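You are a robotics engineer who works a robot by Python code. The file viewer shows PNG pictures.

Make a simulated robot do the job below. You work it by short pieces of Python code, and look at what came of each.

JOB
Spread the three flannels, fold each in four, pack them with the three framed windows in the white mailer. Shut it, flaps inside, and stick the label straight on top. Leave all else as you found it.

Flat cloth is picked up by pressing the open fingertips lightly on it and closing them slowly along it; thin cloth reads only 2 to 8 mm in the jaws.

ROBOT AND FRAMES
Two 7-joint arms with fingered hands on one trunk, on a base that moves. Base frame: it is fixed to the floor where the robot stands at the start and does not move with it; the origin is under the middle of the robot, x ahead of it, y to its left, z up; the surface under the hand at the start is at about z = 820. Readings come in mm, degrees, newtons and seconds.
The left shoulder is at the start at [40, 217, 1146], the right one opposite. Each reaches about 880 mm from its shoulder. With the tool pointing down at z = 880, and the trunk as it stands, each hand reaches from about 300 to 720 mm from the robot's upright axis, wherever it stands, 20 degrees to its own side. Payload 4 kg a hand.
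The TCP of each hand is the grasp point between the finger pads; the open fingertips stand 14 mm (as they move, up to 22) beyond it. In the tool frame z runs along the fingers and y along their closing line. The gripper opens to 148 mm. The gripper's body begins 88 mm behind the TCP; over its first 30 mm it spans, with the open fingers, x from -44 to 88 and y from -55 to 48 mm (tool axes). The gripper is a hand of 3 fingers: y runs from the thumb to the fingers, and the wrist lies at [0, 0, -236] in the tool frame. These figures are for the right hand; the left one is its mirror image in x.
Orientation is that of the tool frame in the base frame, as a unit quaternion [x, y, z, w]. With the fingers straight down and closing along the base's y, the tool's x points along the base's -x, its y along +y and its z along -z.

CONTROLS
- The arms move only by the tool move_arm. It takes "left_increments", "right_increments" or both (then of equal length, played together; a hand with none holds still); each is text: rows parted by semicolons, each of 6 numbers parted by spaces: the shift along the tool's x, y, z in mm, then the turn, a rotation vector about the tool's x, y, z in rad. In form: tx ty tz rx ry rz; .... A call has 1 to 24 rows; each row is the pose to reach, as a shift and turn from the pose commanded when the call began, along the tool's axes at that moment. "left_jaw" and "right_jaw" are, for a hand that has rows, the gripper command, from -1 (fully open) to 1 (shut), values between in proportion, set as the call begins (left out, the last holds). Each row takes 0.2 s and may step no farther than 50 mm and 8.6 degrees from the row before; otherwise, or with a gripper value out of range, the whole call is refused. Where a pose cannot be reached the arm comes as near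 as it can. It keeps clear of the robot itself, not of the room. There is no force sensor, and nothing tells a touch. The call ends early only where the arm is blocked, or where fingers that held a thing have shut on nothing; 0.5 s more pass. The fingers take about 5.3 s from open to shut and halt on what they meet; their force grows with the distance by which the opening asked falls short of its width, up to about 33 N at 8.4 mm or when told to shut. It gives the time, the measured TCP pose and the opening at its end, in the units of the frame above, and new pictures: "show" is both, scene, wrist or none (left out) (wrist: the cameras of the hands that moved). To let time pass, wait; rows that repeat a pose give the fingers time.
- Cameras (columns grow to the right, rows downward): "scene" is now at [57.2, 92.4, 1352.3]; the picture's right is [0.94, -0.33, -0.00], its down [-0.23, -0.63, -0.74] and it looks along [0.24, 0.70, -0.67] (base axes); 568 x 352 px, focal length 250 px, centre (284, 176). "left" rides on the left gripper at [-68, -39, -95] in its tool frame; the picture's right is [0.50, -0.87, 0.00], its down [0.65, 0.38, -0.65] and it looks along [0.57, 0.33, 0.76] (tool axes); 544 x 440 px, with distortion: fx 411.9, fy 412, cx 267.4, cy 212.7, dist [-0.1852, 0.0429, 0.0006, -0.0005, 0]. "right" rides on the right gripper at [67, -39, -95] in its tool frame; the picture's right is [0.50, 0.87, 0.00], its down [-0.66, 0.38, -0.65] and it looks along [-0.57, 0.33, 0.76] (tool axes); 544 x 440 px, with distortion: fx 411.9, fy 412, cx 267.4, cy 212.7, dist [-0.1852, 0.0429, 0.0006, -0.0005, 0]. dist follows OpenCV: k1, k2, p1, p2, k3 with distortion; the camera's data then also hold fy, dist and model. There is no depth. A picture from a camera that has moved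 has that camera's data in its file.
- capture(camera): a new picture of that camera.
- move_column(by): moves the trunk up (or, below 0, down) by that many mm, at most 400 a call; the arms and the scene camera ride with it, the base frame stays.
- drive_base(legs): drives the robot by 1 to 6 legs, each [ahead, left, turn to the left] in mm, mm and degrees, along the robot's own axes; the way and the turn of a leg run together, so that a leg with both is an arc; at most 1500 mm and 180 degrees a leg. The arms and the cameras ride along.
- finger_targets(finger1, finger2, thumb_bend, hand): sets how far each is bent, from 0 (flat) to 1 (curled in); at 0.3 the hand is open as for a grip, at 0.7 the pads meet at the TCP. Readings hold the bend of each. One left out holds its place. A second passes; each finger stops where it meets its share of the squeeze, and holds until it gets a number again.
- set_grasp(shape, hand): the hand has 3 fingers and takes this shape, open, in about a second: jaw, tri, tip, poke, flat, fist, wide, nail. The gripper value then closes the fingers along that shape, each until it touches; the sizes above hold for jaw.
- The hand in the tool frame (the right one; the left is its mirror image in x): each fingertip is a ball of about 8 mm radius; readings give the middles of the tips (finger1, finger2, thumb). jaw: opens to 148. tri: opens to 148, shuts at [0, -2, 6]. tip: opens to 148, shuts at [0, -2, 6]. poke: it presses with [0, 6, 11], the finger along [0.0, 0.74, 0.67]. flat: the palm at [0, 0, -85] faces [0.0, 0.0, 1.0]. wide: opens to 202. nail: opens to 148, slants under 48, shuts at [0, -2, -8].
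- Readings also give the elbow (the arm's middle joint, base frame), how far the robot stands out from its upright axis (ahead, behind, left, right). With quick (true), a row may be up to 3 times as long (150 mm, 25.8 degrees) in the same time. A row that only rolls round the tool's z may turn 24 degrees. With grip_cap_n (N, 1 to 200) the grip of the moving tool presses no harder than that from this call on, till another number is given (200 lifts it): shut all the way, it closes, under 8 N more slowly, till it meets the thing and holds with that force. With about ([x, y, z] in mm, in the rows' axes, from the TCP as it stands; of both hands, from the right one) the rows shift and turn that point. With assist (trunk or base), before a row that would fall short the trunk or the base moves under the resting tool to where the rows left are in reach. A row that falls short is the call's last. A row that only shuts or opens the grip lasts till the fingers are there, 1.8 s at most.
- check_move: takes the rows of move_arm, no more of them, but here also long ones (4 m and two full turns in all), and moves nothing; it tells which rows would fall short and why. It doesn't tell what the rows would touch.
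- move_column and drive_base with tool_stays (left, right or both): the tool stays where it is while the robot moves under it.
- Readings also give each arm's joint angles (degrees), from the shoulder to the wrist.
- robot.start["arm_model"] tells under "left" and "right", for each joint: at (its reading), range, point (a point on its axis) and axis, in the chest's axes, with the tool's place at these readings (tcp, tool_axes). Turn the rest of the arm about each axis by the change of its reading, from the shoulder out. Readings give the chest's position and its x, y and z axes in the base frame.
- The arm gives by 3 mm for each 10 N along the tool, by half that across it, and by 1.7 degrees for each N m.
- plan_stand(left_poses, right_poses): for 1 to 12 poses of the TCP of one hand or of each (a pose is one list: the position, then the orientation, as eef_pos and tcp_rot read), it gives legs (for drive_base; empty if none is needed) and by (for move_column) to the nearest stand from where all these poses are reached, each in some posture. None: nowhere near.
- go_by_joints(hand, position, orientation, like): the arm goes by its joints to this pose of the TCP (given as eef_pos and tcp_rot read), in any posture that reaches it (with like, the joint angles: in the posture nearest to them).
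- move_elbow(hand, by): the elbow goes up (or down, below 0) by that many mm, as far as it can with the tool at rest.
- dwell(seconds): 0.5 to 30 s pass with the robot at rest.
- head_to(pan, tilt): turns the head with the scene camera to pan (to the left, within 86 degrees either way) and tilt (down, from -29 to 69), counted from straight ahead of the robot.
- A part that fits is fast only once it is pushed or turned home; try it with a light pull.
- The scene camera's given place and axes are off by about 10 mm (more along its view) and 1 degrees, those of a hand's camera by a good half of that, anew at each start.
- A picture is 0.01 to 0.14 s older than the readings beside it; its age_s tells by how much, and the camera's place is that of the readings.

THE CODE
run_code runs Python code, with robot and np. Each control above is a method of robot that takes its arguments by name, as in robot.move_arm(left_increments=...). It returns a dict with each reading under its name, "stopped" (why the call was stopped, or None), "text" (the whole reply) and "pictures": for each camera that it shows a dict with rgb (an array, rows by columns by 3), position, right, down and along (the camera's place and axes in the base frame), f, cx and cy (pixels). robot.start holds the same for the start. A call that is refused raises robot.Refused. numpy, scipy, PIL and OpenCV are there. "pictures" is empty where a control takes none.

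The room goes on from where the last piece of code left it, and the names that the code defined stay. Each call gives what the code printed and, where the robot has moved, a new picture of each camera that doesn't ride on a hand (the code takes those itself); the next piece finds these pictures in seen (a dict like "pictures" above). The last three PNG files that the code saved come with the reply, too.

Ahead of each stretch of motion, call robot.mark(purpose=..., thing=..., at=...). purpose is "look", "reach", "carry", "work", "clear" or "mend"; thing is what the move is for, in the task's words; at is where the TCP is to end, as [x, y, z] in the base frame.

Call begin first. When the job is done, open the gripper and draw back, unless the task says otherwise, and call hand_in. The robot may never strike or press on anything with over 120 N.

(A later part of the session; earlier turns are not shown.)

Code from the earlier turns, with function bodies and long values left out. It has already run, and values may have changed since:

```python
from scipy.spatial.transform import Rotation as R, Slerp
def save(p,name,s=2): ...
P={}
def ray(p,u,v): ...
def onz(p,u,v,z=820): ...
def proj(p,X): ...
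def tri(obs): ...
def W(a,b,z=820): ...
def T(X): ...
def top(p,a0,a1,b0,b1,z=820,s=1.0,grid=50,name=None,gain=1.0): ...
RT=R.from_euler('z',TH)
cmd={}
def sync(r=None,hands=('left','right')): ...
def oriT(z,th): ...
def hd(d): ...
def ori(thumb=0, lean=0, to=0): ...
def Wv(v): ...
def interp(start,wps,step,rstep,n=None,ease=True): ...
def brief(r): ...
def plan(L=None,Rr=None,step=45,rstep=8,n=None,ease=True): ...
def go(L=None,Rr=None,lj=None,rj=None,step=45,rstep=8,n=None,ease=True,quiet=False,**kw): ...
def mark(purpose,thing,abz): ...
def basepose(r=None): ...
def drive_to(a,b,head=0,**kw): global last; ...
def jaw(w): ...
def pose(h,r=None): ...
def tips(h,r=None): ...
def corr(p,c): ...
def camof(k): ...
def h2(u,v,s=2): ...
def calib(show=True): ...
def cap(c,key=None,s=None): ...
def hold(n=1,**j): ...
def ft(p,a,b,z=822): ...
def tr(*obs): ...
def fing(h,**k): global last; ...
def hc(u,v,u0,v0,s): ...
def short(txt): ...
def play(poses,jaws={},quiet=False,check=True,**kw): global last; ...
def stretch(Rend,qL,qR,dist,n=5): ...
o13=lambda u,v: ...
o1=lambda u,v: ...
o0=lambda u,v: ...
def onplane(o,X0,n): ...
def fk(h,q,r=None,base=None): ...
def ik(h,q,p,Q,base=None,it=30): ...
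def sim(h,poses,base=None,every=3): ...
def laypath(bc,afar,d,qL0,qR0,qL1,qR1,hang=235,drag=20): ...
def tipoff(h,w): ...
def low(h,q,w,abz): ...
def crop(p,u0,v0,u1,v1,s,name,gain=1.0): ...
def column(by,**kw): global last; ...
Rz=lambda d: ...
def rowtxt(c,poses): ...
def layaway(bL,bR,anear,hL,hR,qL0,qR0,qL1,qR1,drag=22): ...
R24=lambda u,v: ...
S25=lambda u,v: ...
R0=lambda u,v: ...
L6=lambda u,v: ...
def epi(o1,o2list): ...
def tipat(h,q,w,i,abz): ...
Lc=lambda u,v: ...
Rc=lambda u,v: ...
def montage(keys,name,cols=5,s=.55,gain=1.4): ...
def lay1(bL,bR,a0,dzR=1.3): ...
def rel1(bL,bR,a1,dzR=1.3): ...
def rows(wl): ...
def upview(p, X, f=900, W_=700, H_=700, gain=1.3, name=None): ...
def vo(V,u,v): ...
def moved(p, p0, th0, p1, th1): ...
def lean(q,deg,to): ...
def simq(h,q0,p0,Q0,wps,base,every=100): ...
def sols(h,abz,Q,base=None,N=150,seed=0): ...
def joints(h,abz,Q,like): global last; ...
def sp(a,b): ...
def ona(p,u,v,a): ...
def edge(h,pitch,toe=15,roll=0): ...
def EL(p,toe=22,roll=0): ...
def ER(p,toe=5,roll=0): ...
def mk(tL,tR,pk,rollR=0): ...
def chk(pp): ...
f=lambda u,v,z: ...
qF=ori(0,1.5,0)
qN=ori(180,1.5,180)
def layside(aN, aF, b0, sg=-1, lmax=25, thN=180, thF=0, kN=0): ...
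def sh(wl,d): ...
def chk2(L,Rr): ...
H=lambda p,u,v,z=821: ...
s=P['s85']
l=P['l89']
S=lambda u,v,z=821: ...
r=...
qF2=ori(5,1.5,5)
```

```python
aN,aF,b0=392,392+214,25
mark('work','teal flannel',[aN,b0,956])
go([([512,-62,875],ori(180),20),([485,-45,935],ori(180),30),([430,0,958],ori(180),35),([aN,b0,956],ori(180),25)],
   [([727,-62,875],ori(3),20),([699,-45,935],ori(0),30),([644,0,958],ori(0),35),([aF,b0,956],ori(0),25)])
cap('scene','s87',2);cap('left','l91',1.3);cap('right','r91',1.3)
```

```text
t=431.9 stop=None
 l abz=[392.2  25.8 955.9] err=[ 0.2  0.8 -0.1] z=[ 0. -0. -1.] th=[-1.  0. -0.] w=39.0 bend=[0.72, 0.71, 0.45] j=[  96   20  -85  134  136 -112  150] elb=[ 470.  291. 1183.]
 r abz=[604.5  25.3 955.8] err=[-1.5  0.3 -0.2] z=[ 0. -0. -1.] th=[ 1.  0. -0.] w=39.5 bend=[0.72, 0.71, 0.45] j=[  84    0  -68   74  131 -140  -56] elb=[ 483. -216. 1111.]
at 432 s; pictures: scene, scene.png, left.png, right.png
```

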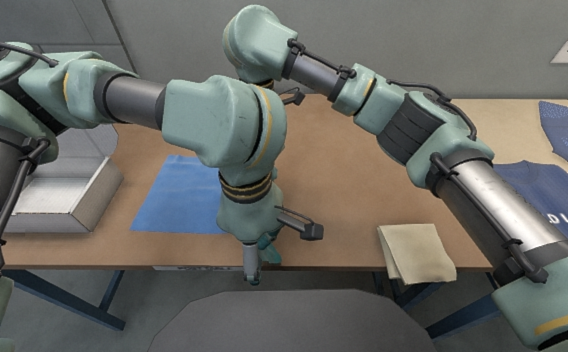

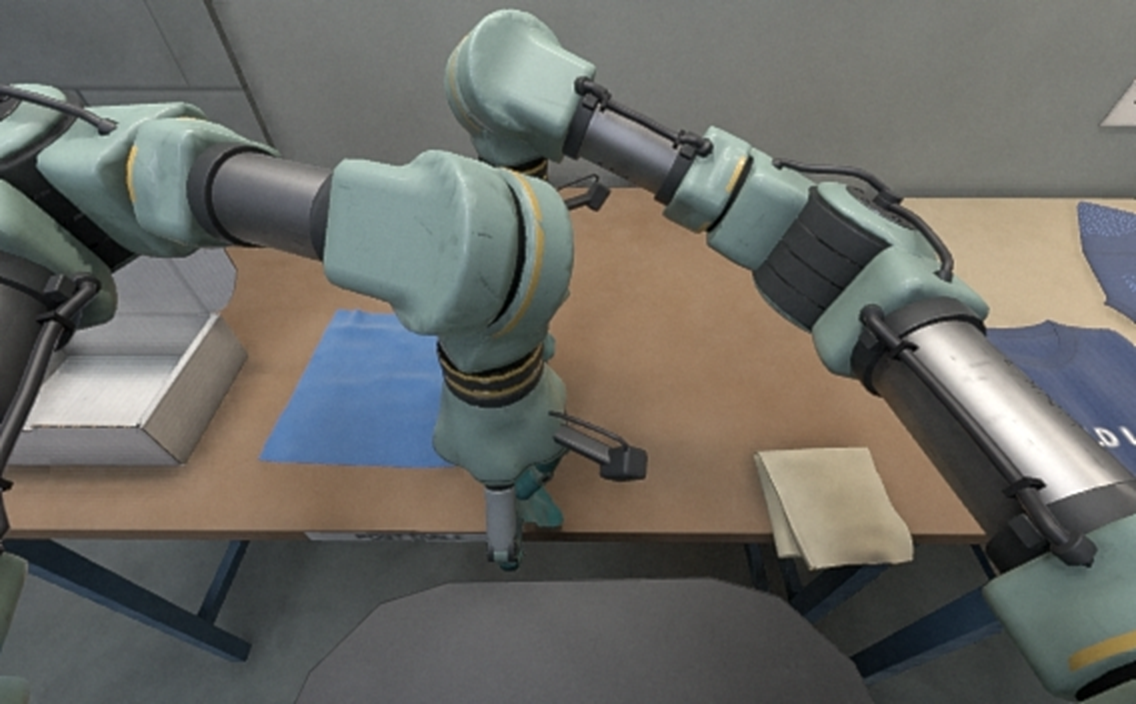

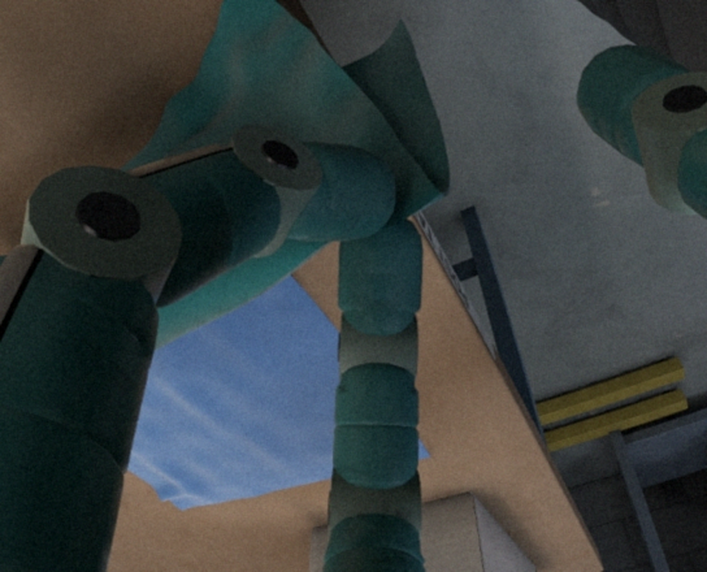

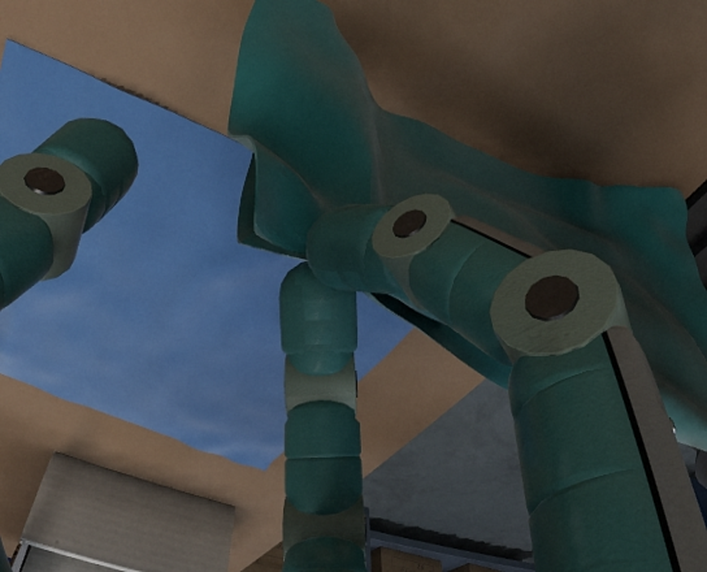

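```python
s=P['s87'];l=P['l91'];r=P['r91']
X,e=tri([(s,560/2-.25,527/2-.25),(r,686/1.3,189/1.3)]);print(T(X).round(),e)
for u,v in ((686,189),(600,185),(500,163),(380,108),(320,5),(232,133)):
    o,d=ray(r,u/1.3,v/1.3); o=T(o); d=RT.inv().apply(d)
    print((u,v),[(o+d*(b-o[1])/d[1]).round() for b in (25,10,-5)])
for u,v in ((403,18),(448,190),(342,66),(165,110),(222,2)):
    o,d=ray(l,u/1.3,v/1.3); o=T(o); d=RT.inv().apply(d)
    print('L',(u,v),[(o+d*(b-o[1])/d[1]).round() for b in (40,25,10)])
crop(s,240,220,310,290,10,'scene.png',1.5);crop(l,80,0,400,280,3,'left.png',2.2);crop(r,150,0,544,350,2.5,'right.png',2.0);
```

```text
[415. -15. 819.] [array([0.7, 0.1]), array([-1.7,  1.6])]
(686, 189) [array([ 88.,  25., 489.]), array([207.,  10., 609.]), array([326.,  -5., 730.])]
(600, 185) [array([403.,  25., 748.]), array([454.,  10., 813.]), array([505.,  -5., 877.])]
(500, 163) [array([515.,  25., 822.]), array([542.,  10., 871.]), array([569.,  -5., 919.])]
(380, 108) [array([584.,  25., 838.]), array([596.,  10., 883.]), array([608.,  -5., 928.])]
(320, 5) [array([616.,  25., 722.]), array([621.,  10., 792.]), array([626.,  -5., 862.])]
(232, 133) [array([635.,  25., 914.]), array([636.,  10., 943.]), array([637.,  -5., 972.])]
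L (403, 18) [array([372.,  40., 787.]), array([370.,  25., 842.]), array([368.,  10., 898.])]
L (448, 190) [array([375.,  40., 937.]), array([372.,  25., 960.]), array([369.,  10., 983.])]
L (342, 66) [array([405.,  40., 808.]), array([395.,  25., 859.]), array([386.,  10., 910.])]
L (165, 110) [array([560.,  40., 671.]), array([517.,  25., 752.]), array([474.,  10., 833.])]
L (222, 2) [array([632.,  40., 158.]), array([573.,  25., 350.]), array([515.,  10., 542.])]
at 432 s; pictures: scene.png, left.png, right.png
```

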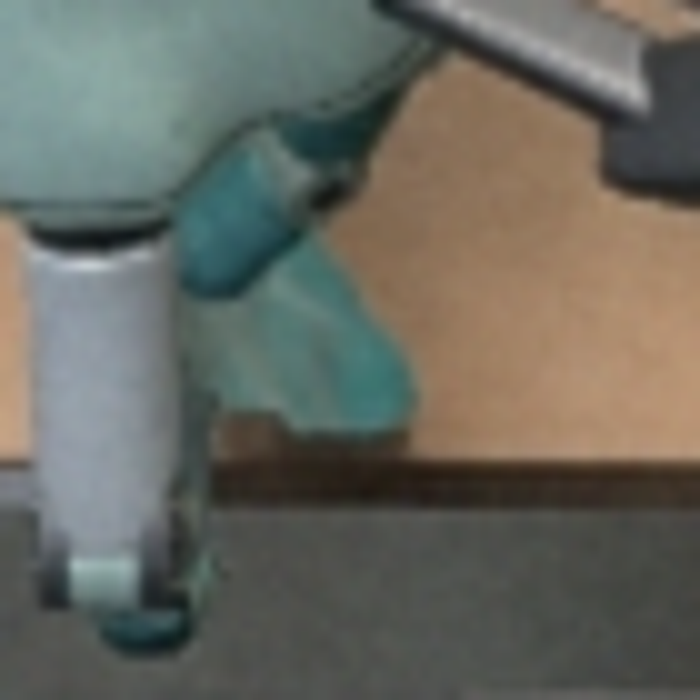

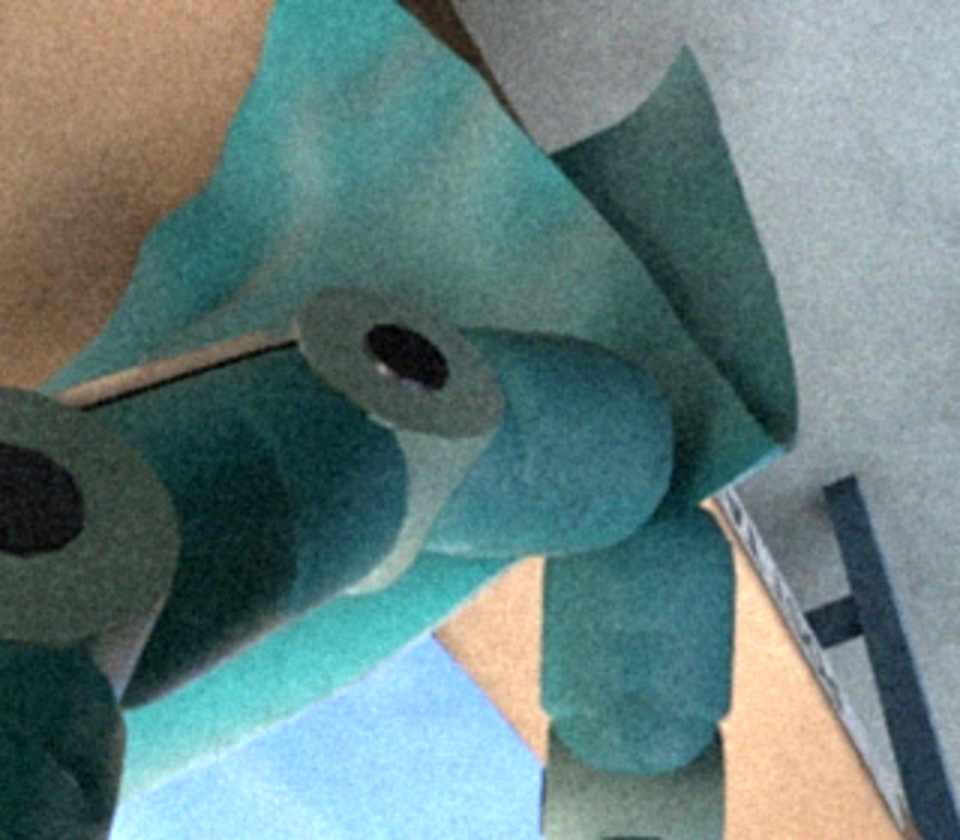

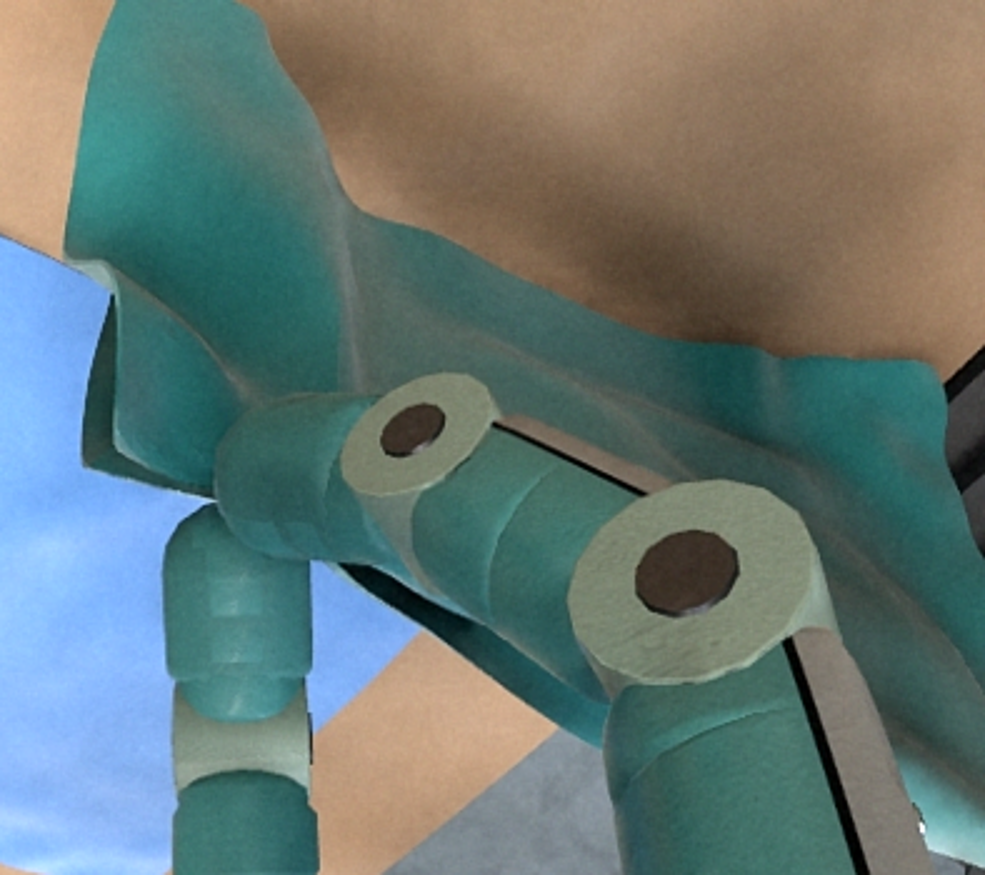

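```python
b0=48
pn=[(0,978,0,20),(16,961,2,16),(50,932,7,22),(92,897,13,26),(130,867,18,24),(162,847,20,16)]
pf=[(0,934,0,20),(14,919,2,16),(38,900,8,22),(66,879,15,26),(92,860,21,24),(114,847,25,16)]
Ln=[([391,b0-x,z],ori(180,l,90),v) for x,z,l,v in pn]; Rn=[([599,b0-x,z],ori(0,l,90),v) for x,z,l,v in pf]
def zipplan(L,Rr,n_per):
    # both hands pass their waypoints together
    out={}
    for h,wl in (('left',L),('right',Rr)):
        pts=[cmd[h]]+[(Wv(w[0]),w[1]) for w in wl]; pp=[]
        for (p0,q0),(p1,q1),n in zip(pts[:-1],pts[1:],n_per):
            s=Slerp([0,1],R.concatenate([q0,q1]))
            pp+=[(p0+(p1-p0)*(i+1)/n,s((i+1)/n)) for i in range(n)]
        out[h]=pp
    return out
pp=zipplan(Ln,Rn,[2,2,2,2,2,3]); print(chk(pp))
for h in pp: sim(h,pp[h],every=3)
```

```text
every row is in reach
left fingertips at the last pose, as now bent (base frame): [[404.0, 52.0, 842.0], [400.0, 66.0, 847.0], [353.0, 37.0, 841.0]]
right fingertips at the last pose, as now bent (base frame): [[574.0, 180.0, 842.0], [567.0, 192.0, 847.0], [620.0, 209.0, 841.0]]
l 0 [392.  37. 967.] q [  97   23  -84  134  138 -112  148] e0 elb [ 465.  306. 1188.] wr [ 392.   37. 1203.]
l 3 [391.  32. 961.] q [  98   21  -86  133  138 -112  149] e0 elb [ 469.  292. 1190.] wr [ 391.   24. 1196.]
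l 6 [391. -23. 914.] q [  95    6  -94  122  135 -114  154] e0 elb [ 485.  198. 1173.] wr [ 391.  -64. 1147.]
l 9 [391. -82. 867.] q [  92   -9 -101  106  135 -117  153] e0 elb [ 477.  105. 1147.] wr [ 391. -155. 1091.]
l 12 [ 391. -114.  847.] q [  90  -15 -103   97  135 -118  152] e0 elb [ 466.   67. 1130.] wr [ 391. -194. 1069.]
r 0 [603.  36. 945.] q [  82   -2  -68   72  128 -139  -57] e0 elb [ 482. -202. 1100.] wr [ 602.   36. 1181.]
r 3 [599.  34. 919.] q [  77   -1  -66   75  123 -137  -58] e0 elb [ 479. -213. 1072.] wr [ 599.   26. 1155.]
r 6 [599.  -4. 890.] q [  67    8  -57   85  116 -133  -65] e0 elb [ 463. -271. 1014.] wr [ 599.  -51. 1120.]
r 9 [599. -44. 860.] q [  57   15  -46   91  111 -127  -77] e0 elb [ 431. -317.  960.] wr [ 599. -128. 1080.]
r 12 [599. -66. 847.] q [  52   18  -41   93  110 -125  -83] e0 elb [ 413. -336.  940.] wr [ 599. -166. 1061.]
at 432 s; pictures: scene
```

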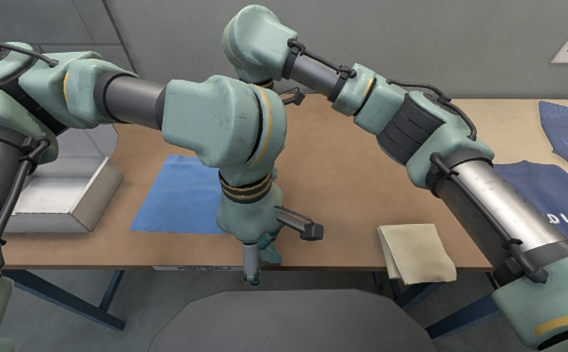

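```python
mark('work','teal flannel',[391,b0-162,847])
play(pp)
cap('scene','s88',2);cap('left','l92',1.3);cap('right','r92',1.3)
```

```text
t=436.0 stop=None
 l abz=[ 391.1 -113.3  846.3] err=[ 0.1  0.7 -0.7] z=[-0.    0.34 -0.94] th=[-1. -0.  0.] w=39.0 bend=[0.72, 0.71, 0.45] j=[  90  -15 -103   98  135 -117  152] elb=[ 465.   68. 1135.]
 r abz=[597.9 -65.7 847.2] err=[-1.1  0.3  0.2] z=[-0.01  0.42 -0.91] th=[ 1.  0. -0.] w=39.3 bend=[0.72, 0.71, 0.45] j=[  52   18  -42   94  111 -125  -82] elb=[ 412. -337.  943.]
at 436 s; pictures: scene, scene.png, left.png, right.png
```

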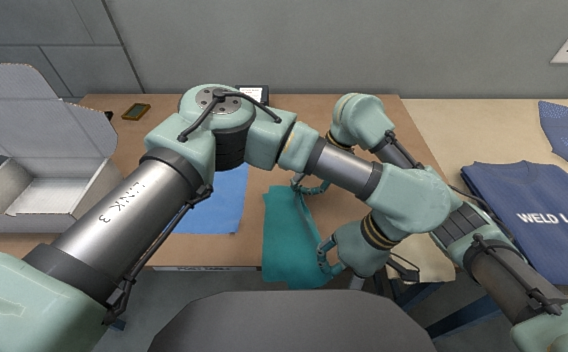

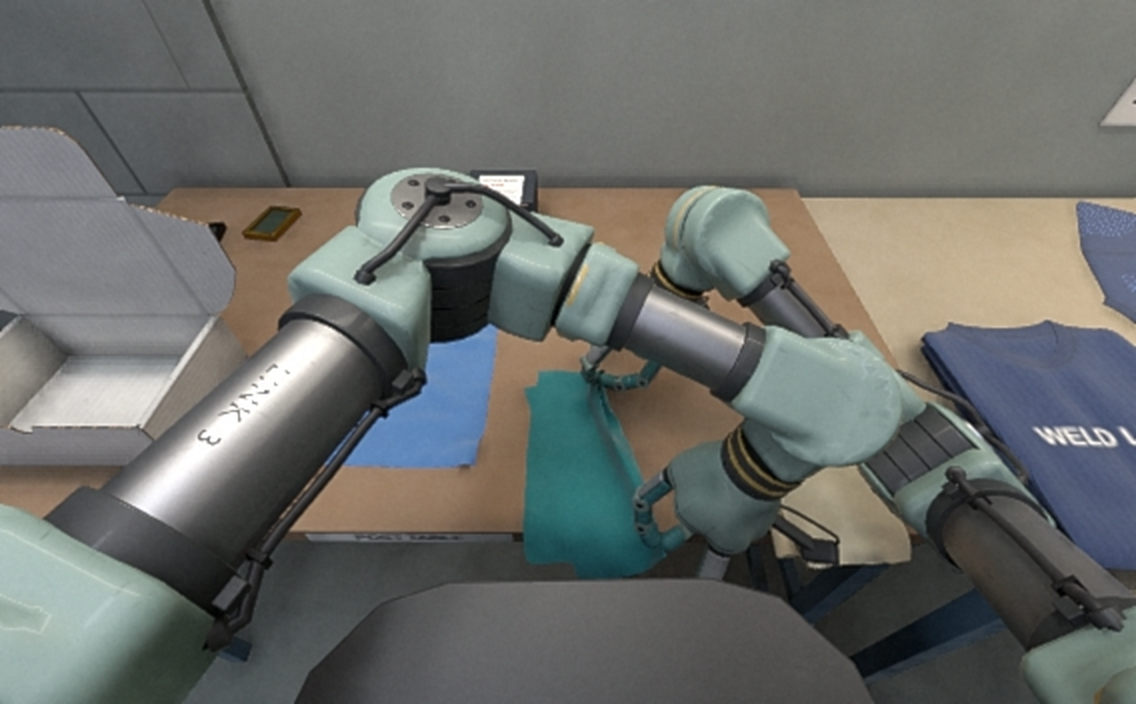

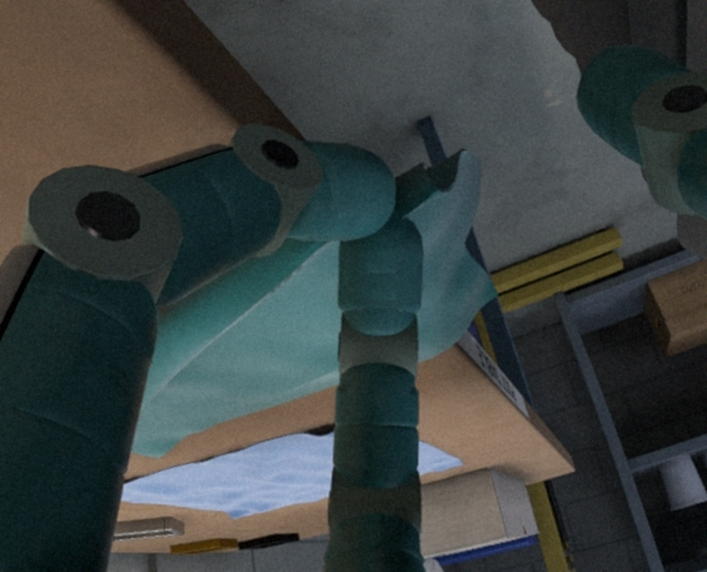

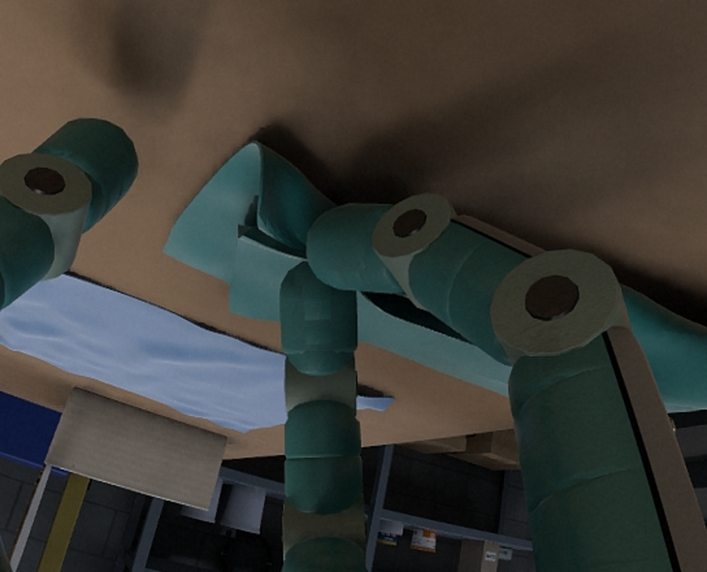

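```python
s=P['s88'];l=P['l92'];r=P['r92']
top(s,320,680,-200,120,z=822,s=2.8,name='top.png',gain=1.7)
top(r,380,700,-180,120,z=822,s=2.8,name='right.png',gain=1.9)
top(l,320,680,-200,120,z=822,s=2.8,name='left.png',gain=2.0);
```

```text
at 436 s; pictures: top.png, right.png, left.png
```

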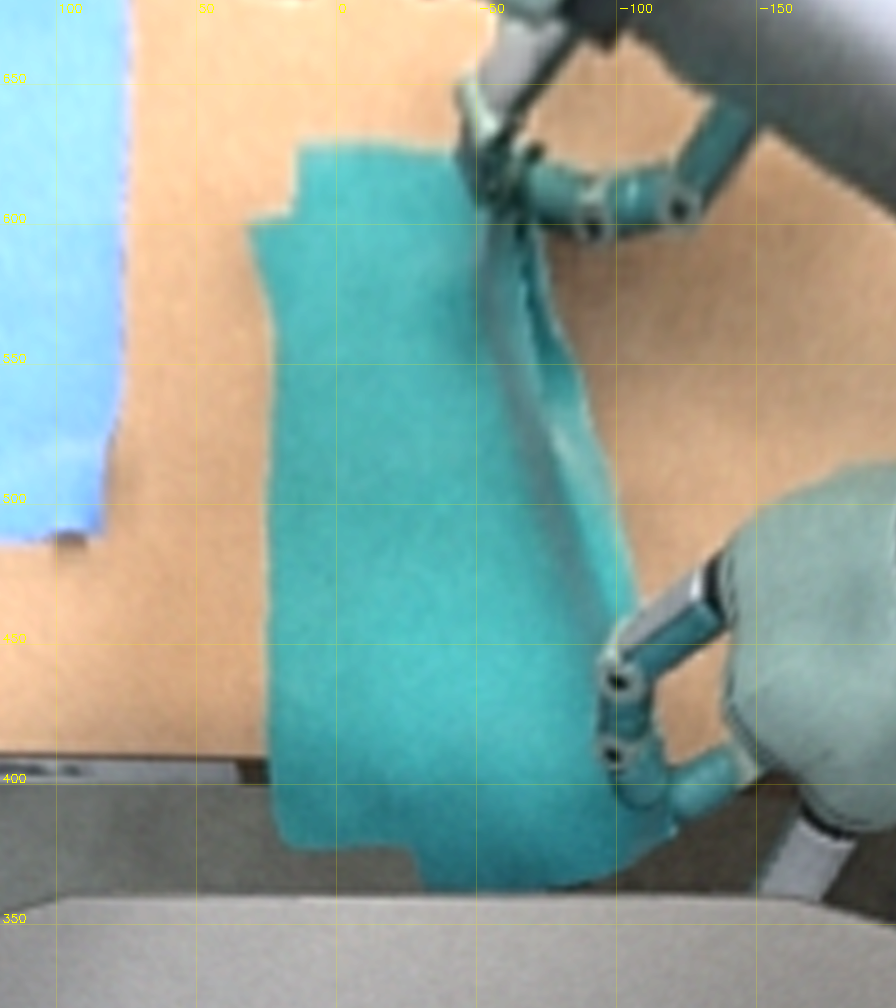

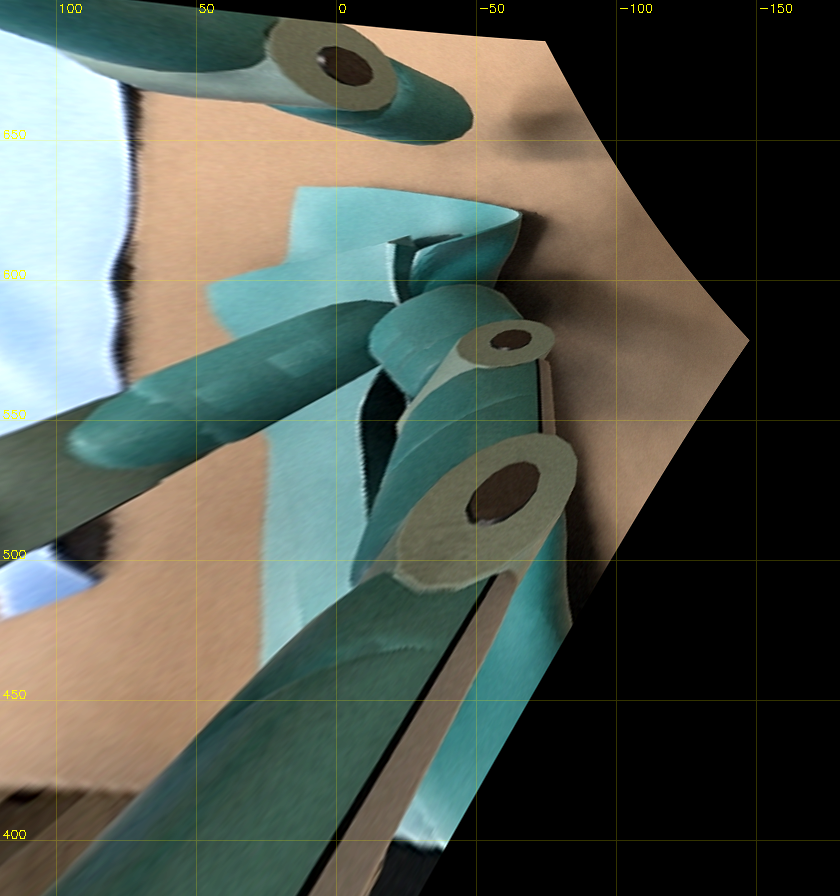

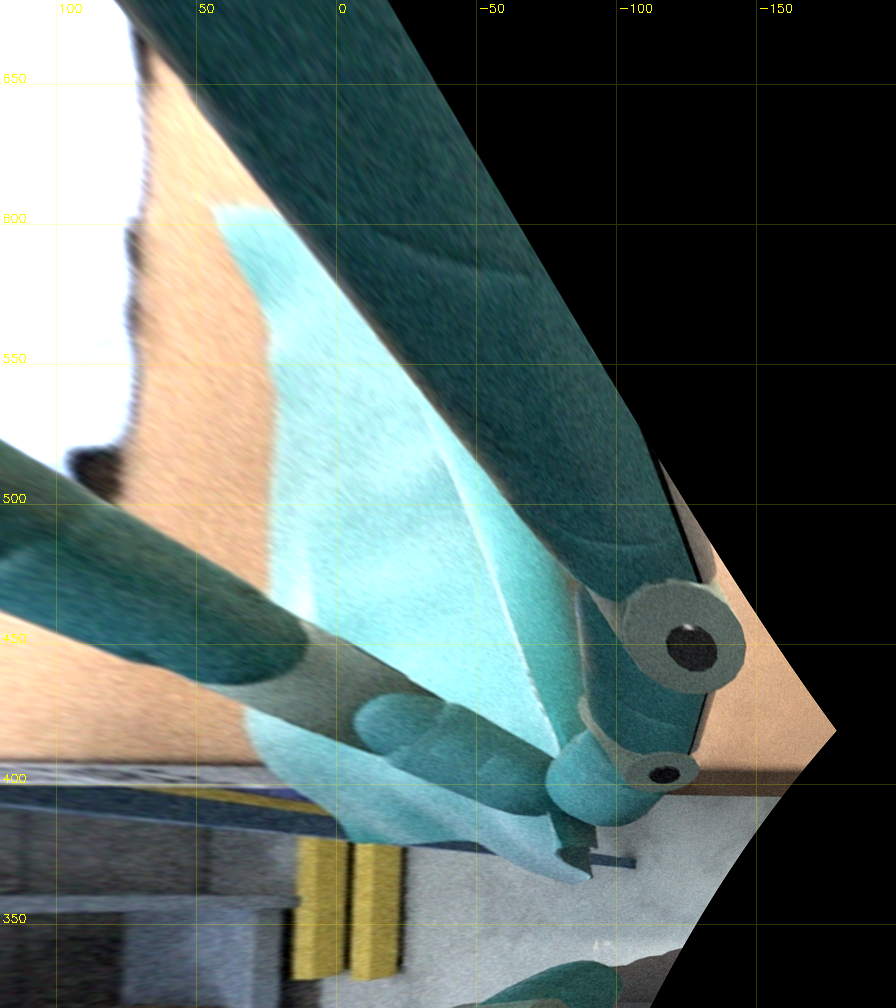

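```python
mark('clear','teal flannel',[391,-140,885])
pr=[(6,848,0),(13,850,0),(20,854,1),(26,861,3),(29,872,7),(27,886,12)]
Lr=[([391,-114-x,z],ori(180,20-l,90)) for x,z,l in pr]; Rr_=[([599,-66-x,z],ori(0,25-l,90)) for x,z,l in pr]
play({'left':rows(Lr),'right':rows(Rr_)},{'left':jaw(34),'right':jaw(34)})
s=cap('scene','s89');l=cap('left','l93');r=cap('right','r93')
top(s,320,680,-200,120,z=822,s=2.8,name='top.png',gain=1.7)
save(r,'right.png',1.3);save(l,'left.png',1.3)
```

```text
t=437.7 stop=None
 l abz=[ 391.  -140.1  885.6] err=[ 0.   0.9 -0.4] z=[ 0.    0.14 -0.99] th=[-1. -0. -0.] w=33.5 bend=[0.61, 0.61, 0.61] j=[  91  -11  -94  103  130 -113  152] elb=[ 472.   92. 1145.]
 r abz=[597.3 -92.6 886.1] err=[-1.7  0.4  0.1] z=[-0.01  0.22 -0.98] th=[ 1.    0.01 -0.  ] w=34.3 bend=[0.61, 0.61, 0.61] j=[  65   21  -53   95  122 -133  -68] elb=[ 442. -350. 1006.]
at 438 s; pictures: scene, top.png, right.png, left.png
```

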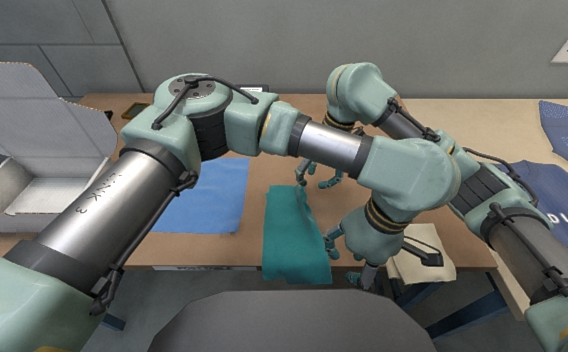

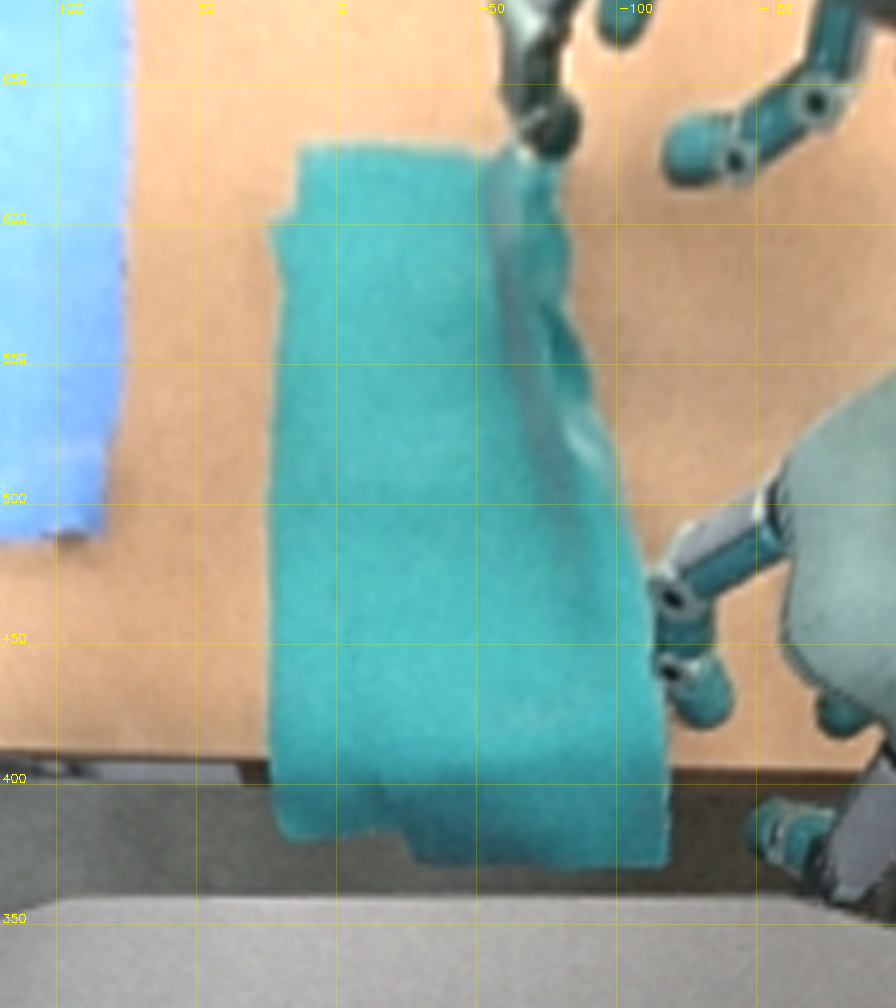

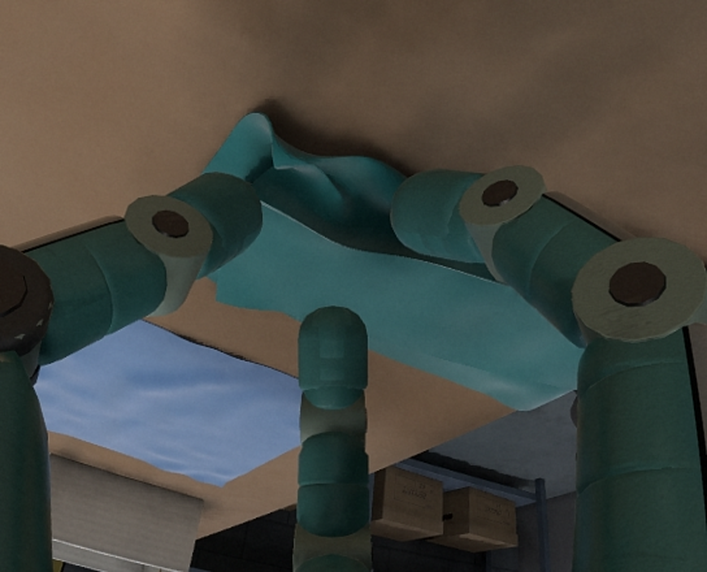

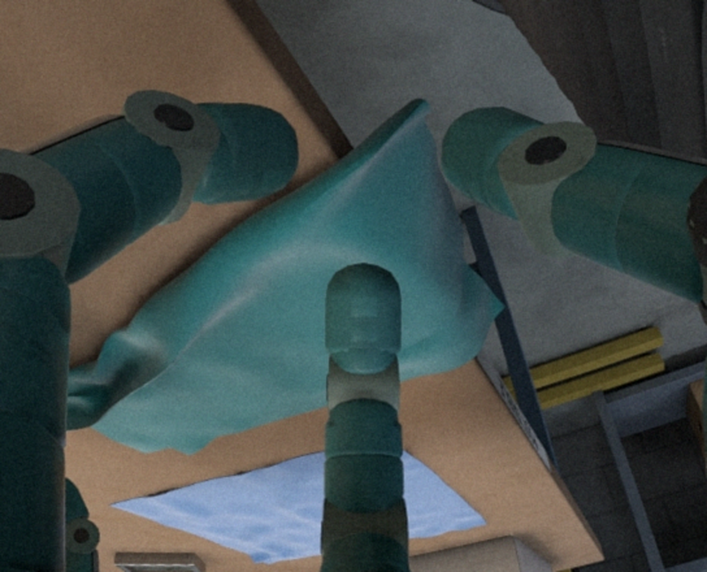

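```python
def rigid(A0,A1,B0_,B1_):
    A0,A1,B0_,B1_=[complex(*x) for x in (A0,A1,B0_,B1_)]
    rot=(B1_-A1)/(B0_-A0); rot/=abs(rot); c0=(A0+B0_)/2; c1=(A1+B1_)/2
    def f(p): z=c1+(complex(*p)-c0)*rot; return [z.real,z.imag]
    return f,np.degrees(np.angle(rot))
f,ang=rigid((357,-28),(378,22),(602,24),(628,14))
n0=[426,-45];f0=[580,-12];n1=f(n0);f1_=f(f0);print(ang,n1,f1_)
qn=ori(180,12,0);qf=ori(0,12,180)
tn=lambda p,z:tipat('left',qn,34,2,list(p)+[z]); tf=lambda p,z:tipat('right',qf,34,2,list(p)+[z])
mark('mend','teal flannel',tn(n1,830))
pp=zipplan([(tn([420,-70],866),qn),(tn(n0,845),qn),(tn(n0,829.6),qn)],[(tf([590,-35],872),qf),(tf(f0,845),qf),(tf(f0,829.6),qf)],[3,2,3])
play(pp)
print([T(t).round(1) for t in tips('left')],[T(t).round(1) for t in tips('right')])
s=cap('scene','s90');l=cap('left','l94');r=cap('right','r94')
top(s,320,680,-200,120,z=822,s=2.8,name='top.png',gain=1.7)
save(r,'right.png',1.3);save(l,'left.png',1.3)
```

```text
-13.815753318265376 [440.77940699017404, -10.980127768966057] [598.2043956447525, -15.710132748439776]
t=440.3 stop=None
 l abz=[449.7 -43.5 841.2] err=[0.  1.5 0.4] z=[ 0.2   0.   -0.98] th=[-0.98  0.   -0.2 ] w=33.8 bend=[0.61, 0.61, 0.61] j=[  82   10  -95  123  107 -115  151] elb=[ 480.  223. 1084.]
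 r abz=[555.1 -11.4 840.7] err=[-1.2  0.6 -0.1] z=[-0.21 -0.   -0.98] th=[ 0.98 -0.   -0.21] w=34.3 bend=[0.61, 0.61, 0.61] j=[  70    6  -70   79  129 -137  -58] elb=[ 467. -252. 1025.]
[array([462.5, -64.6, 837.9]), array([463.3, -20.6, 838.7]), array([425.9, -43.3, 830.3])] [array([542.3, -33.6, 837. ]), array([542.3,  10.7, 837.5]), array([578.5, -10.9, 829.2])]
at 440 s; pictures: scene, top.png, right.png, left.png
```

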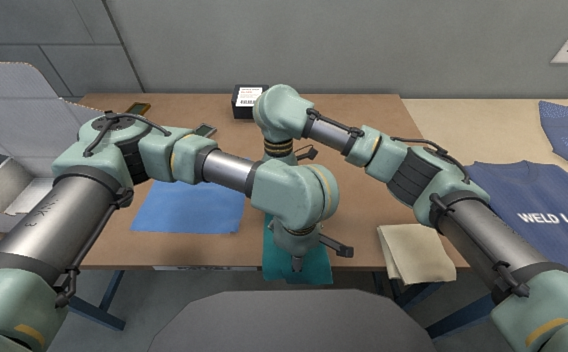

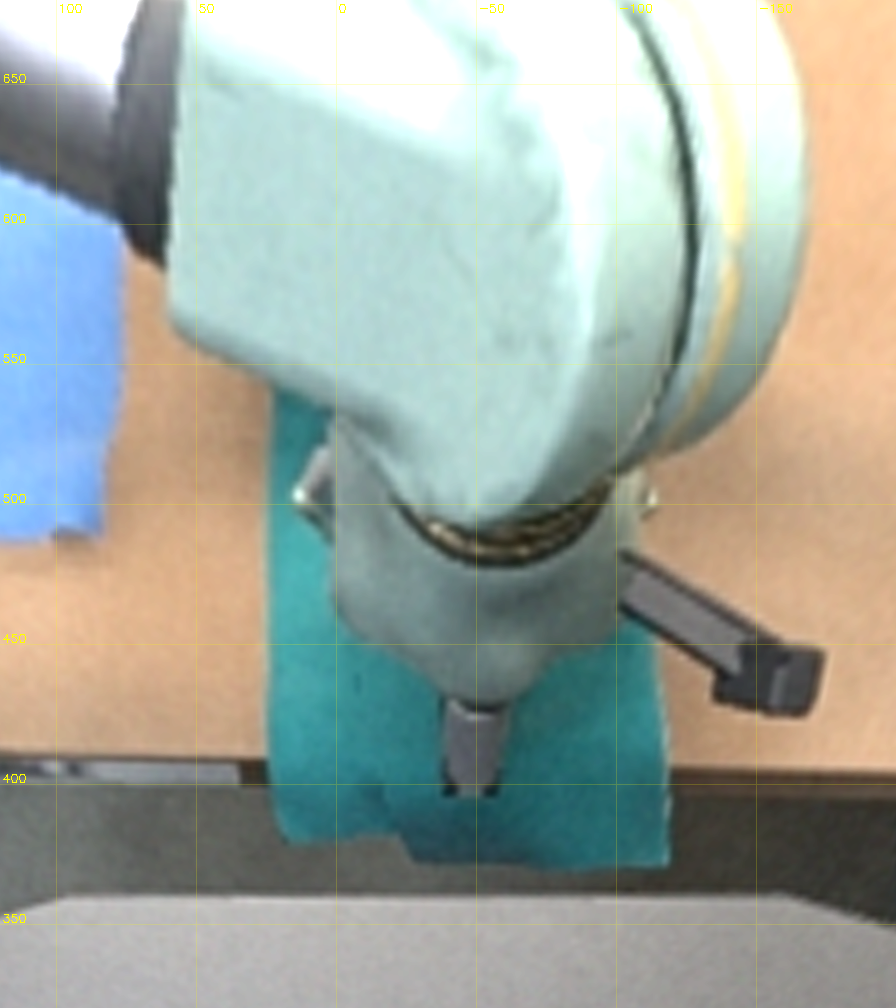

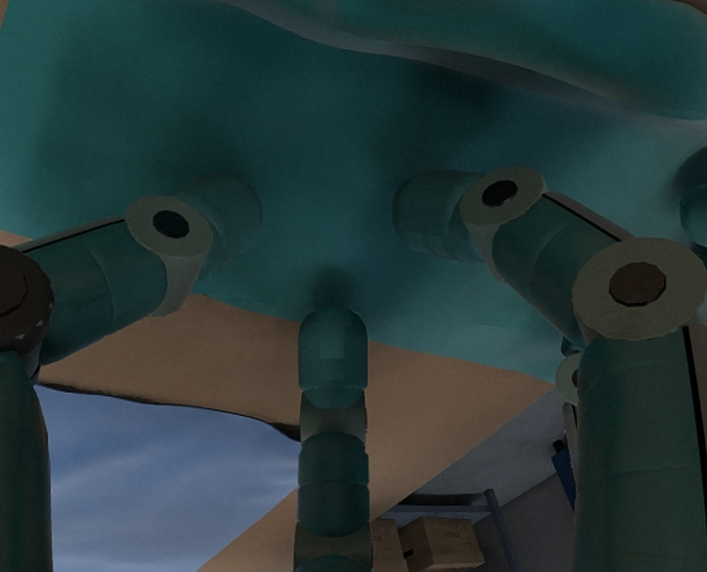

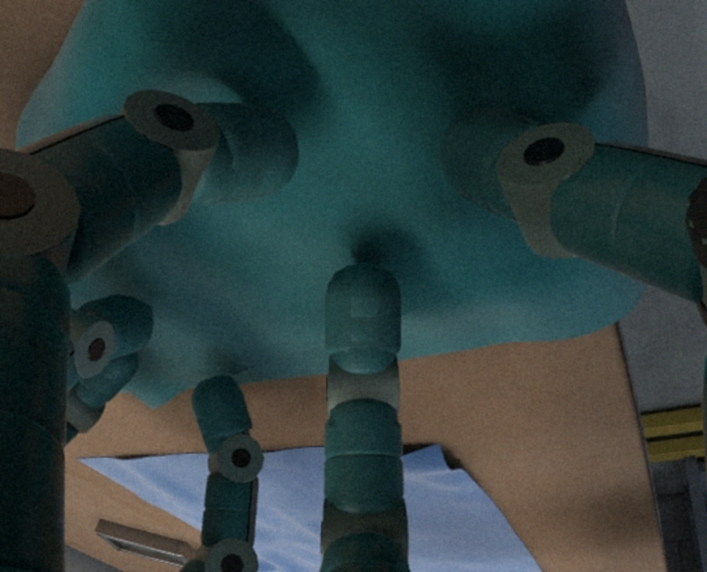

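```python
pp=zipplan([(tn([427,-43],829.0),qn),(tn([439,-15],829.0),qn)],[(tf([581,-12],828.6),qf),(tf([597,-15.5],828.6),qf)],[1,5])
play(pp)
s=cap('scene','s91');l=cap('left','l95');r=cap('right','r95')
top(s,320,680,-200,120,z=822,s=2.8,name='top.png',gain=1.7)
crop(r,0,0,544,440,1.6,'right.png',1.8);crop(l,0,0,544,440,1.6,'left.png',1.8);
```

```text
t=442.1 stop=None
 l abz=[462.3 -13.9 840.3] err=[-0.4  1.1  0.1] z=[ 0.2   0.   -0.98] th=[-0.98  0.   -0.2 ] w=34.8 bend=[0.61, 0.61, 0.6] j=[  81   15  -94  124  106 -114  147] elb=[ 475.  258. 1082.]
 r abz=[571.6 -15.5 840.1] err=[-1.7  0.   0.3] z=[-0.2  -0.   -0.98] th=[ 0.98  0.   -0.2 ] w=33.8 bend=[0.61, 0.61, 0.61] j=[  70    5  -69   75  128 -137  -62] elb=[ 468. -247. 1027.]
at 442 s; pictures: scene, top.png, right.png, left.png
```

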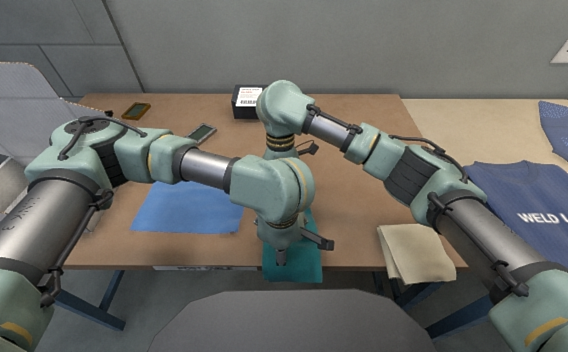

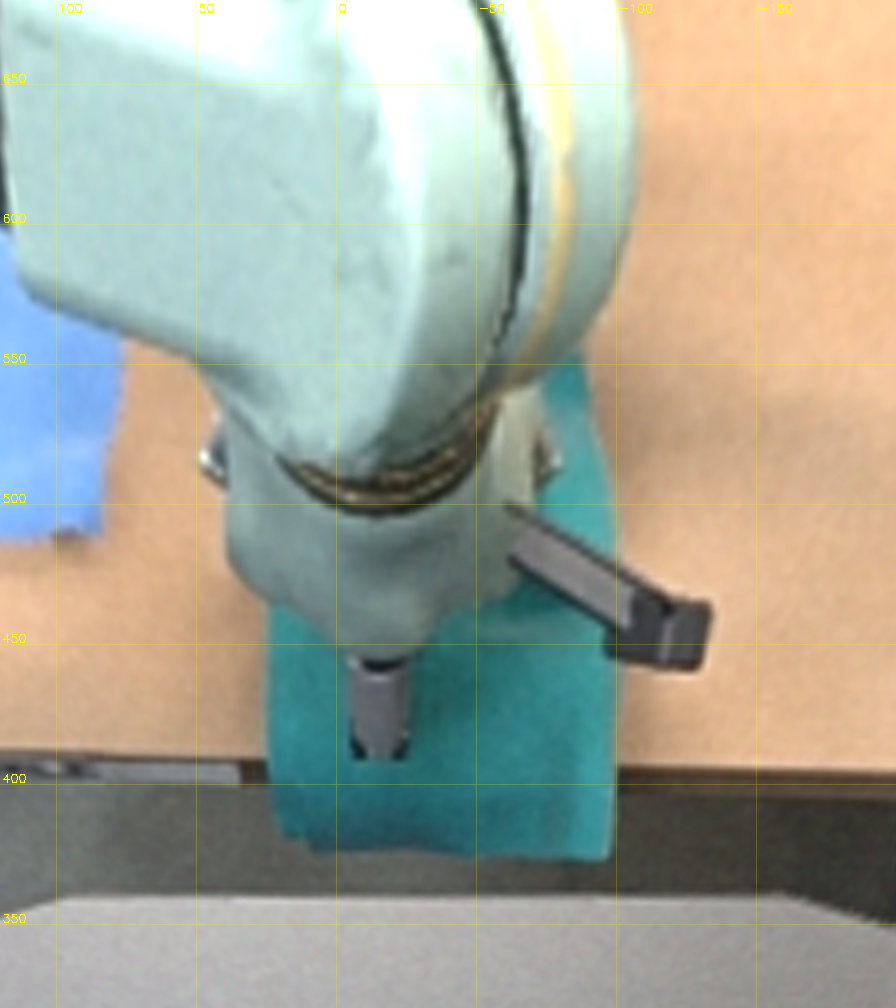

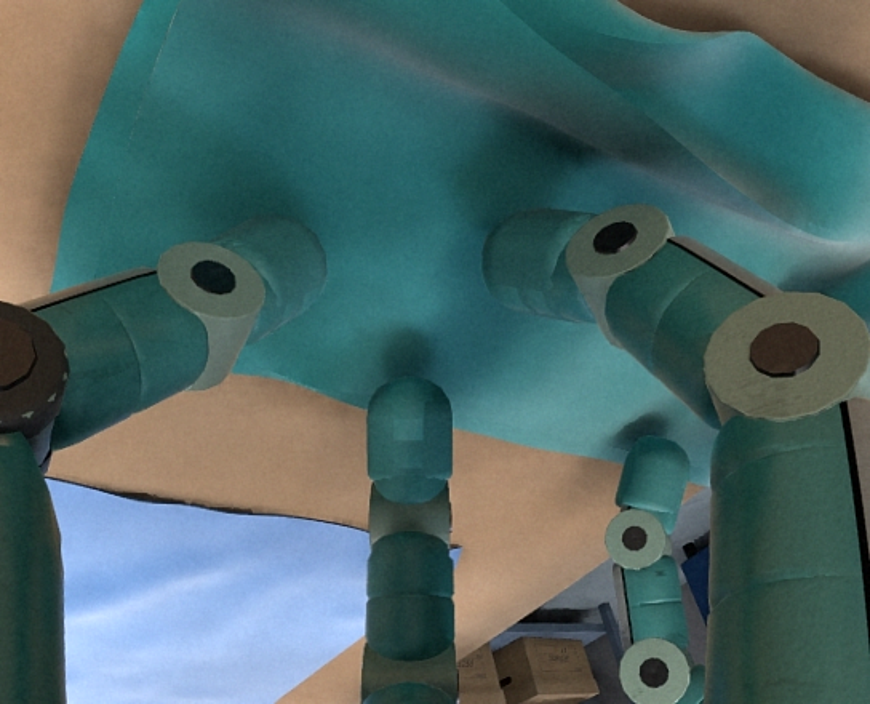

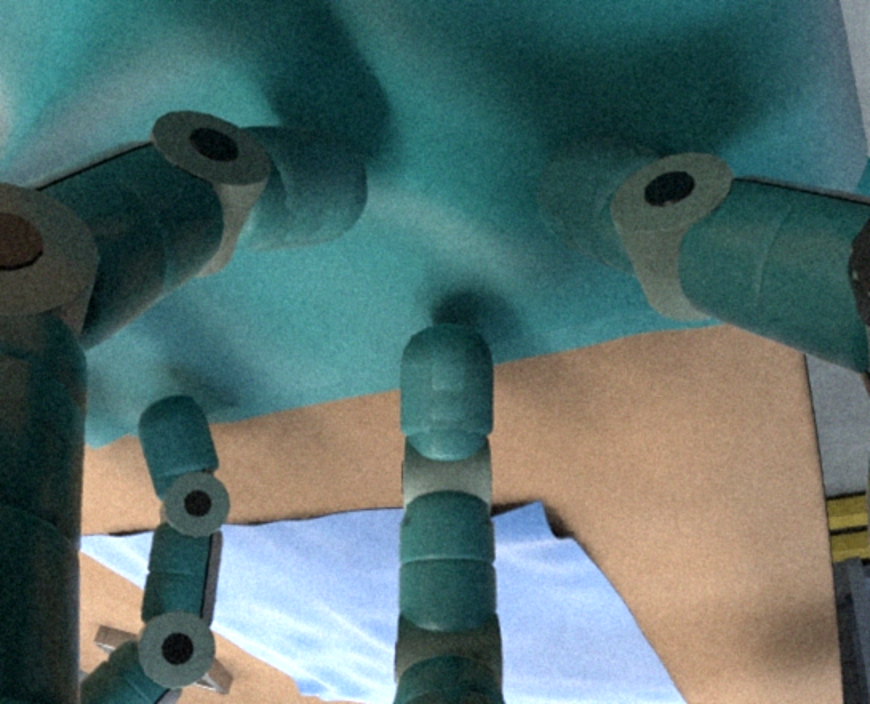

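```python
pp=zipplan([(tn([444,-7],829.0),qn),(tn([444,-7],840),qn),(tn([415,0],885),ori(170,6,0))],[(tf([602,-17],828.6),qf),(tf([602,-17],840),qf),(tf([630,-75],885),ori(-10,6,180))],[2,1,3])
play(pp)
s=cap('scene','s92');l=cap('left','l96');r=cap('right','r96')
top(r,480,680,-150,70,z=824,s=4,name='top.png',gain=1.9)
crop(r,0,0,544,440,1.6,'right.png',1.8);crop(l,0,0,544,440,1.6,'left.png',1.8);
```

```text
t=444.9 stop=None
 l abz=[439.1   0.8 895.9] err=[ 0.4  0.8 -0.3] z=[ 0.1   0.   -0.99] th=[-0.98  0.17 -0.1 ] w=34.6 bend=[0.61, 0.61, 0.6] j=[  88   17  -90  128  120 -114  137] elb=[ 477.  271. 1130.]
 r abz=[605.1 -75.  895.8] err=[-1.2 -0.  -0.4] z=[-0.11  0.   -0.99] th=[ 0.98 -0.17 -0.1 ] w=33.8 bend=[0.61, 0.61, 0.61] j=[  78   14  -70   81  131 -136  -55] elb=[ 474. -303. 1073.]
at 445 s; pictures: scene, top.png, right.png, left.png
```

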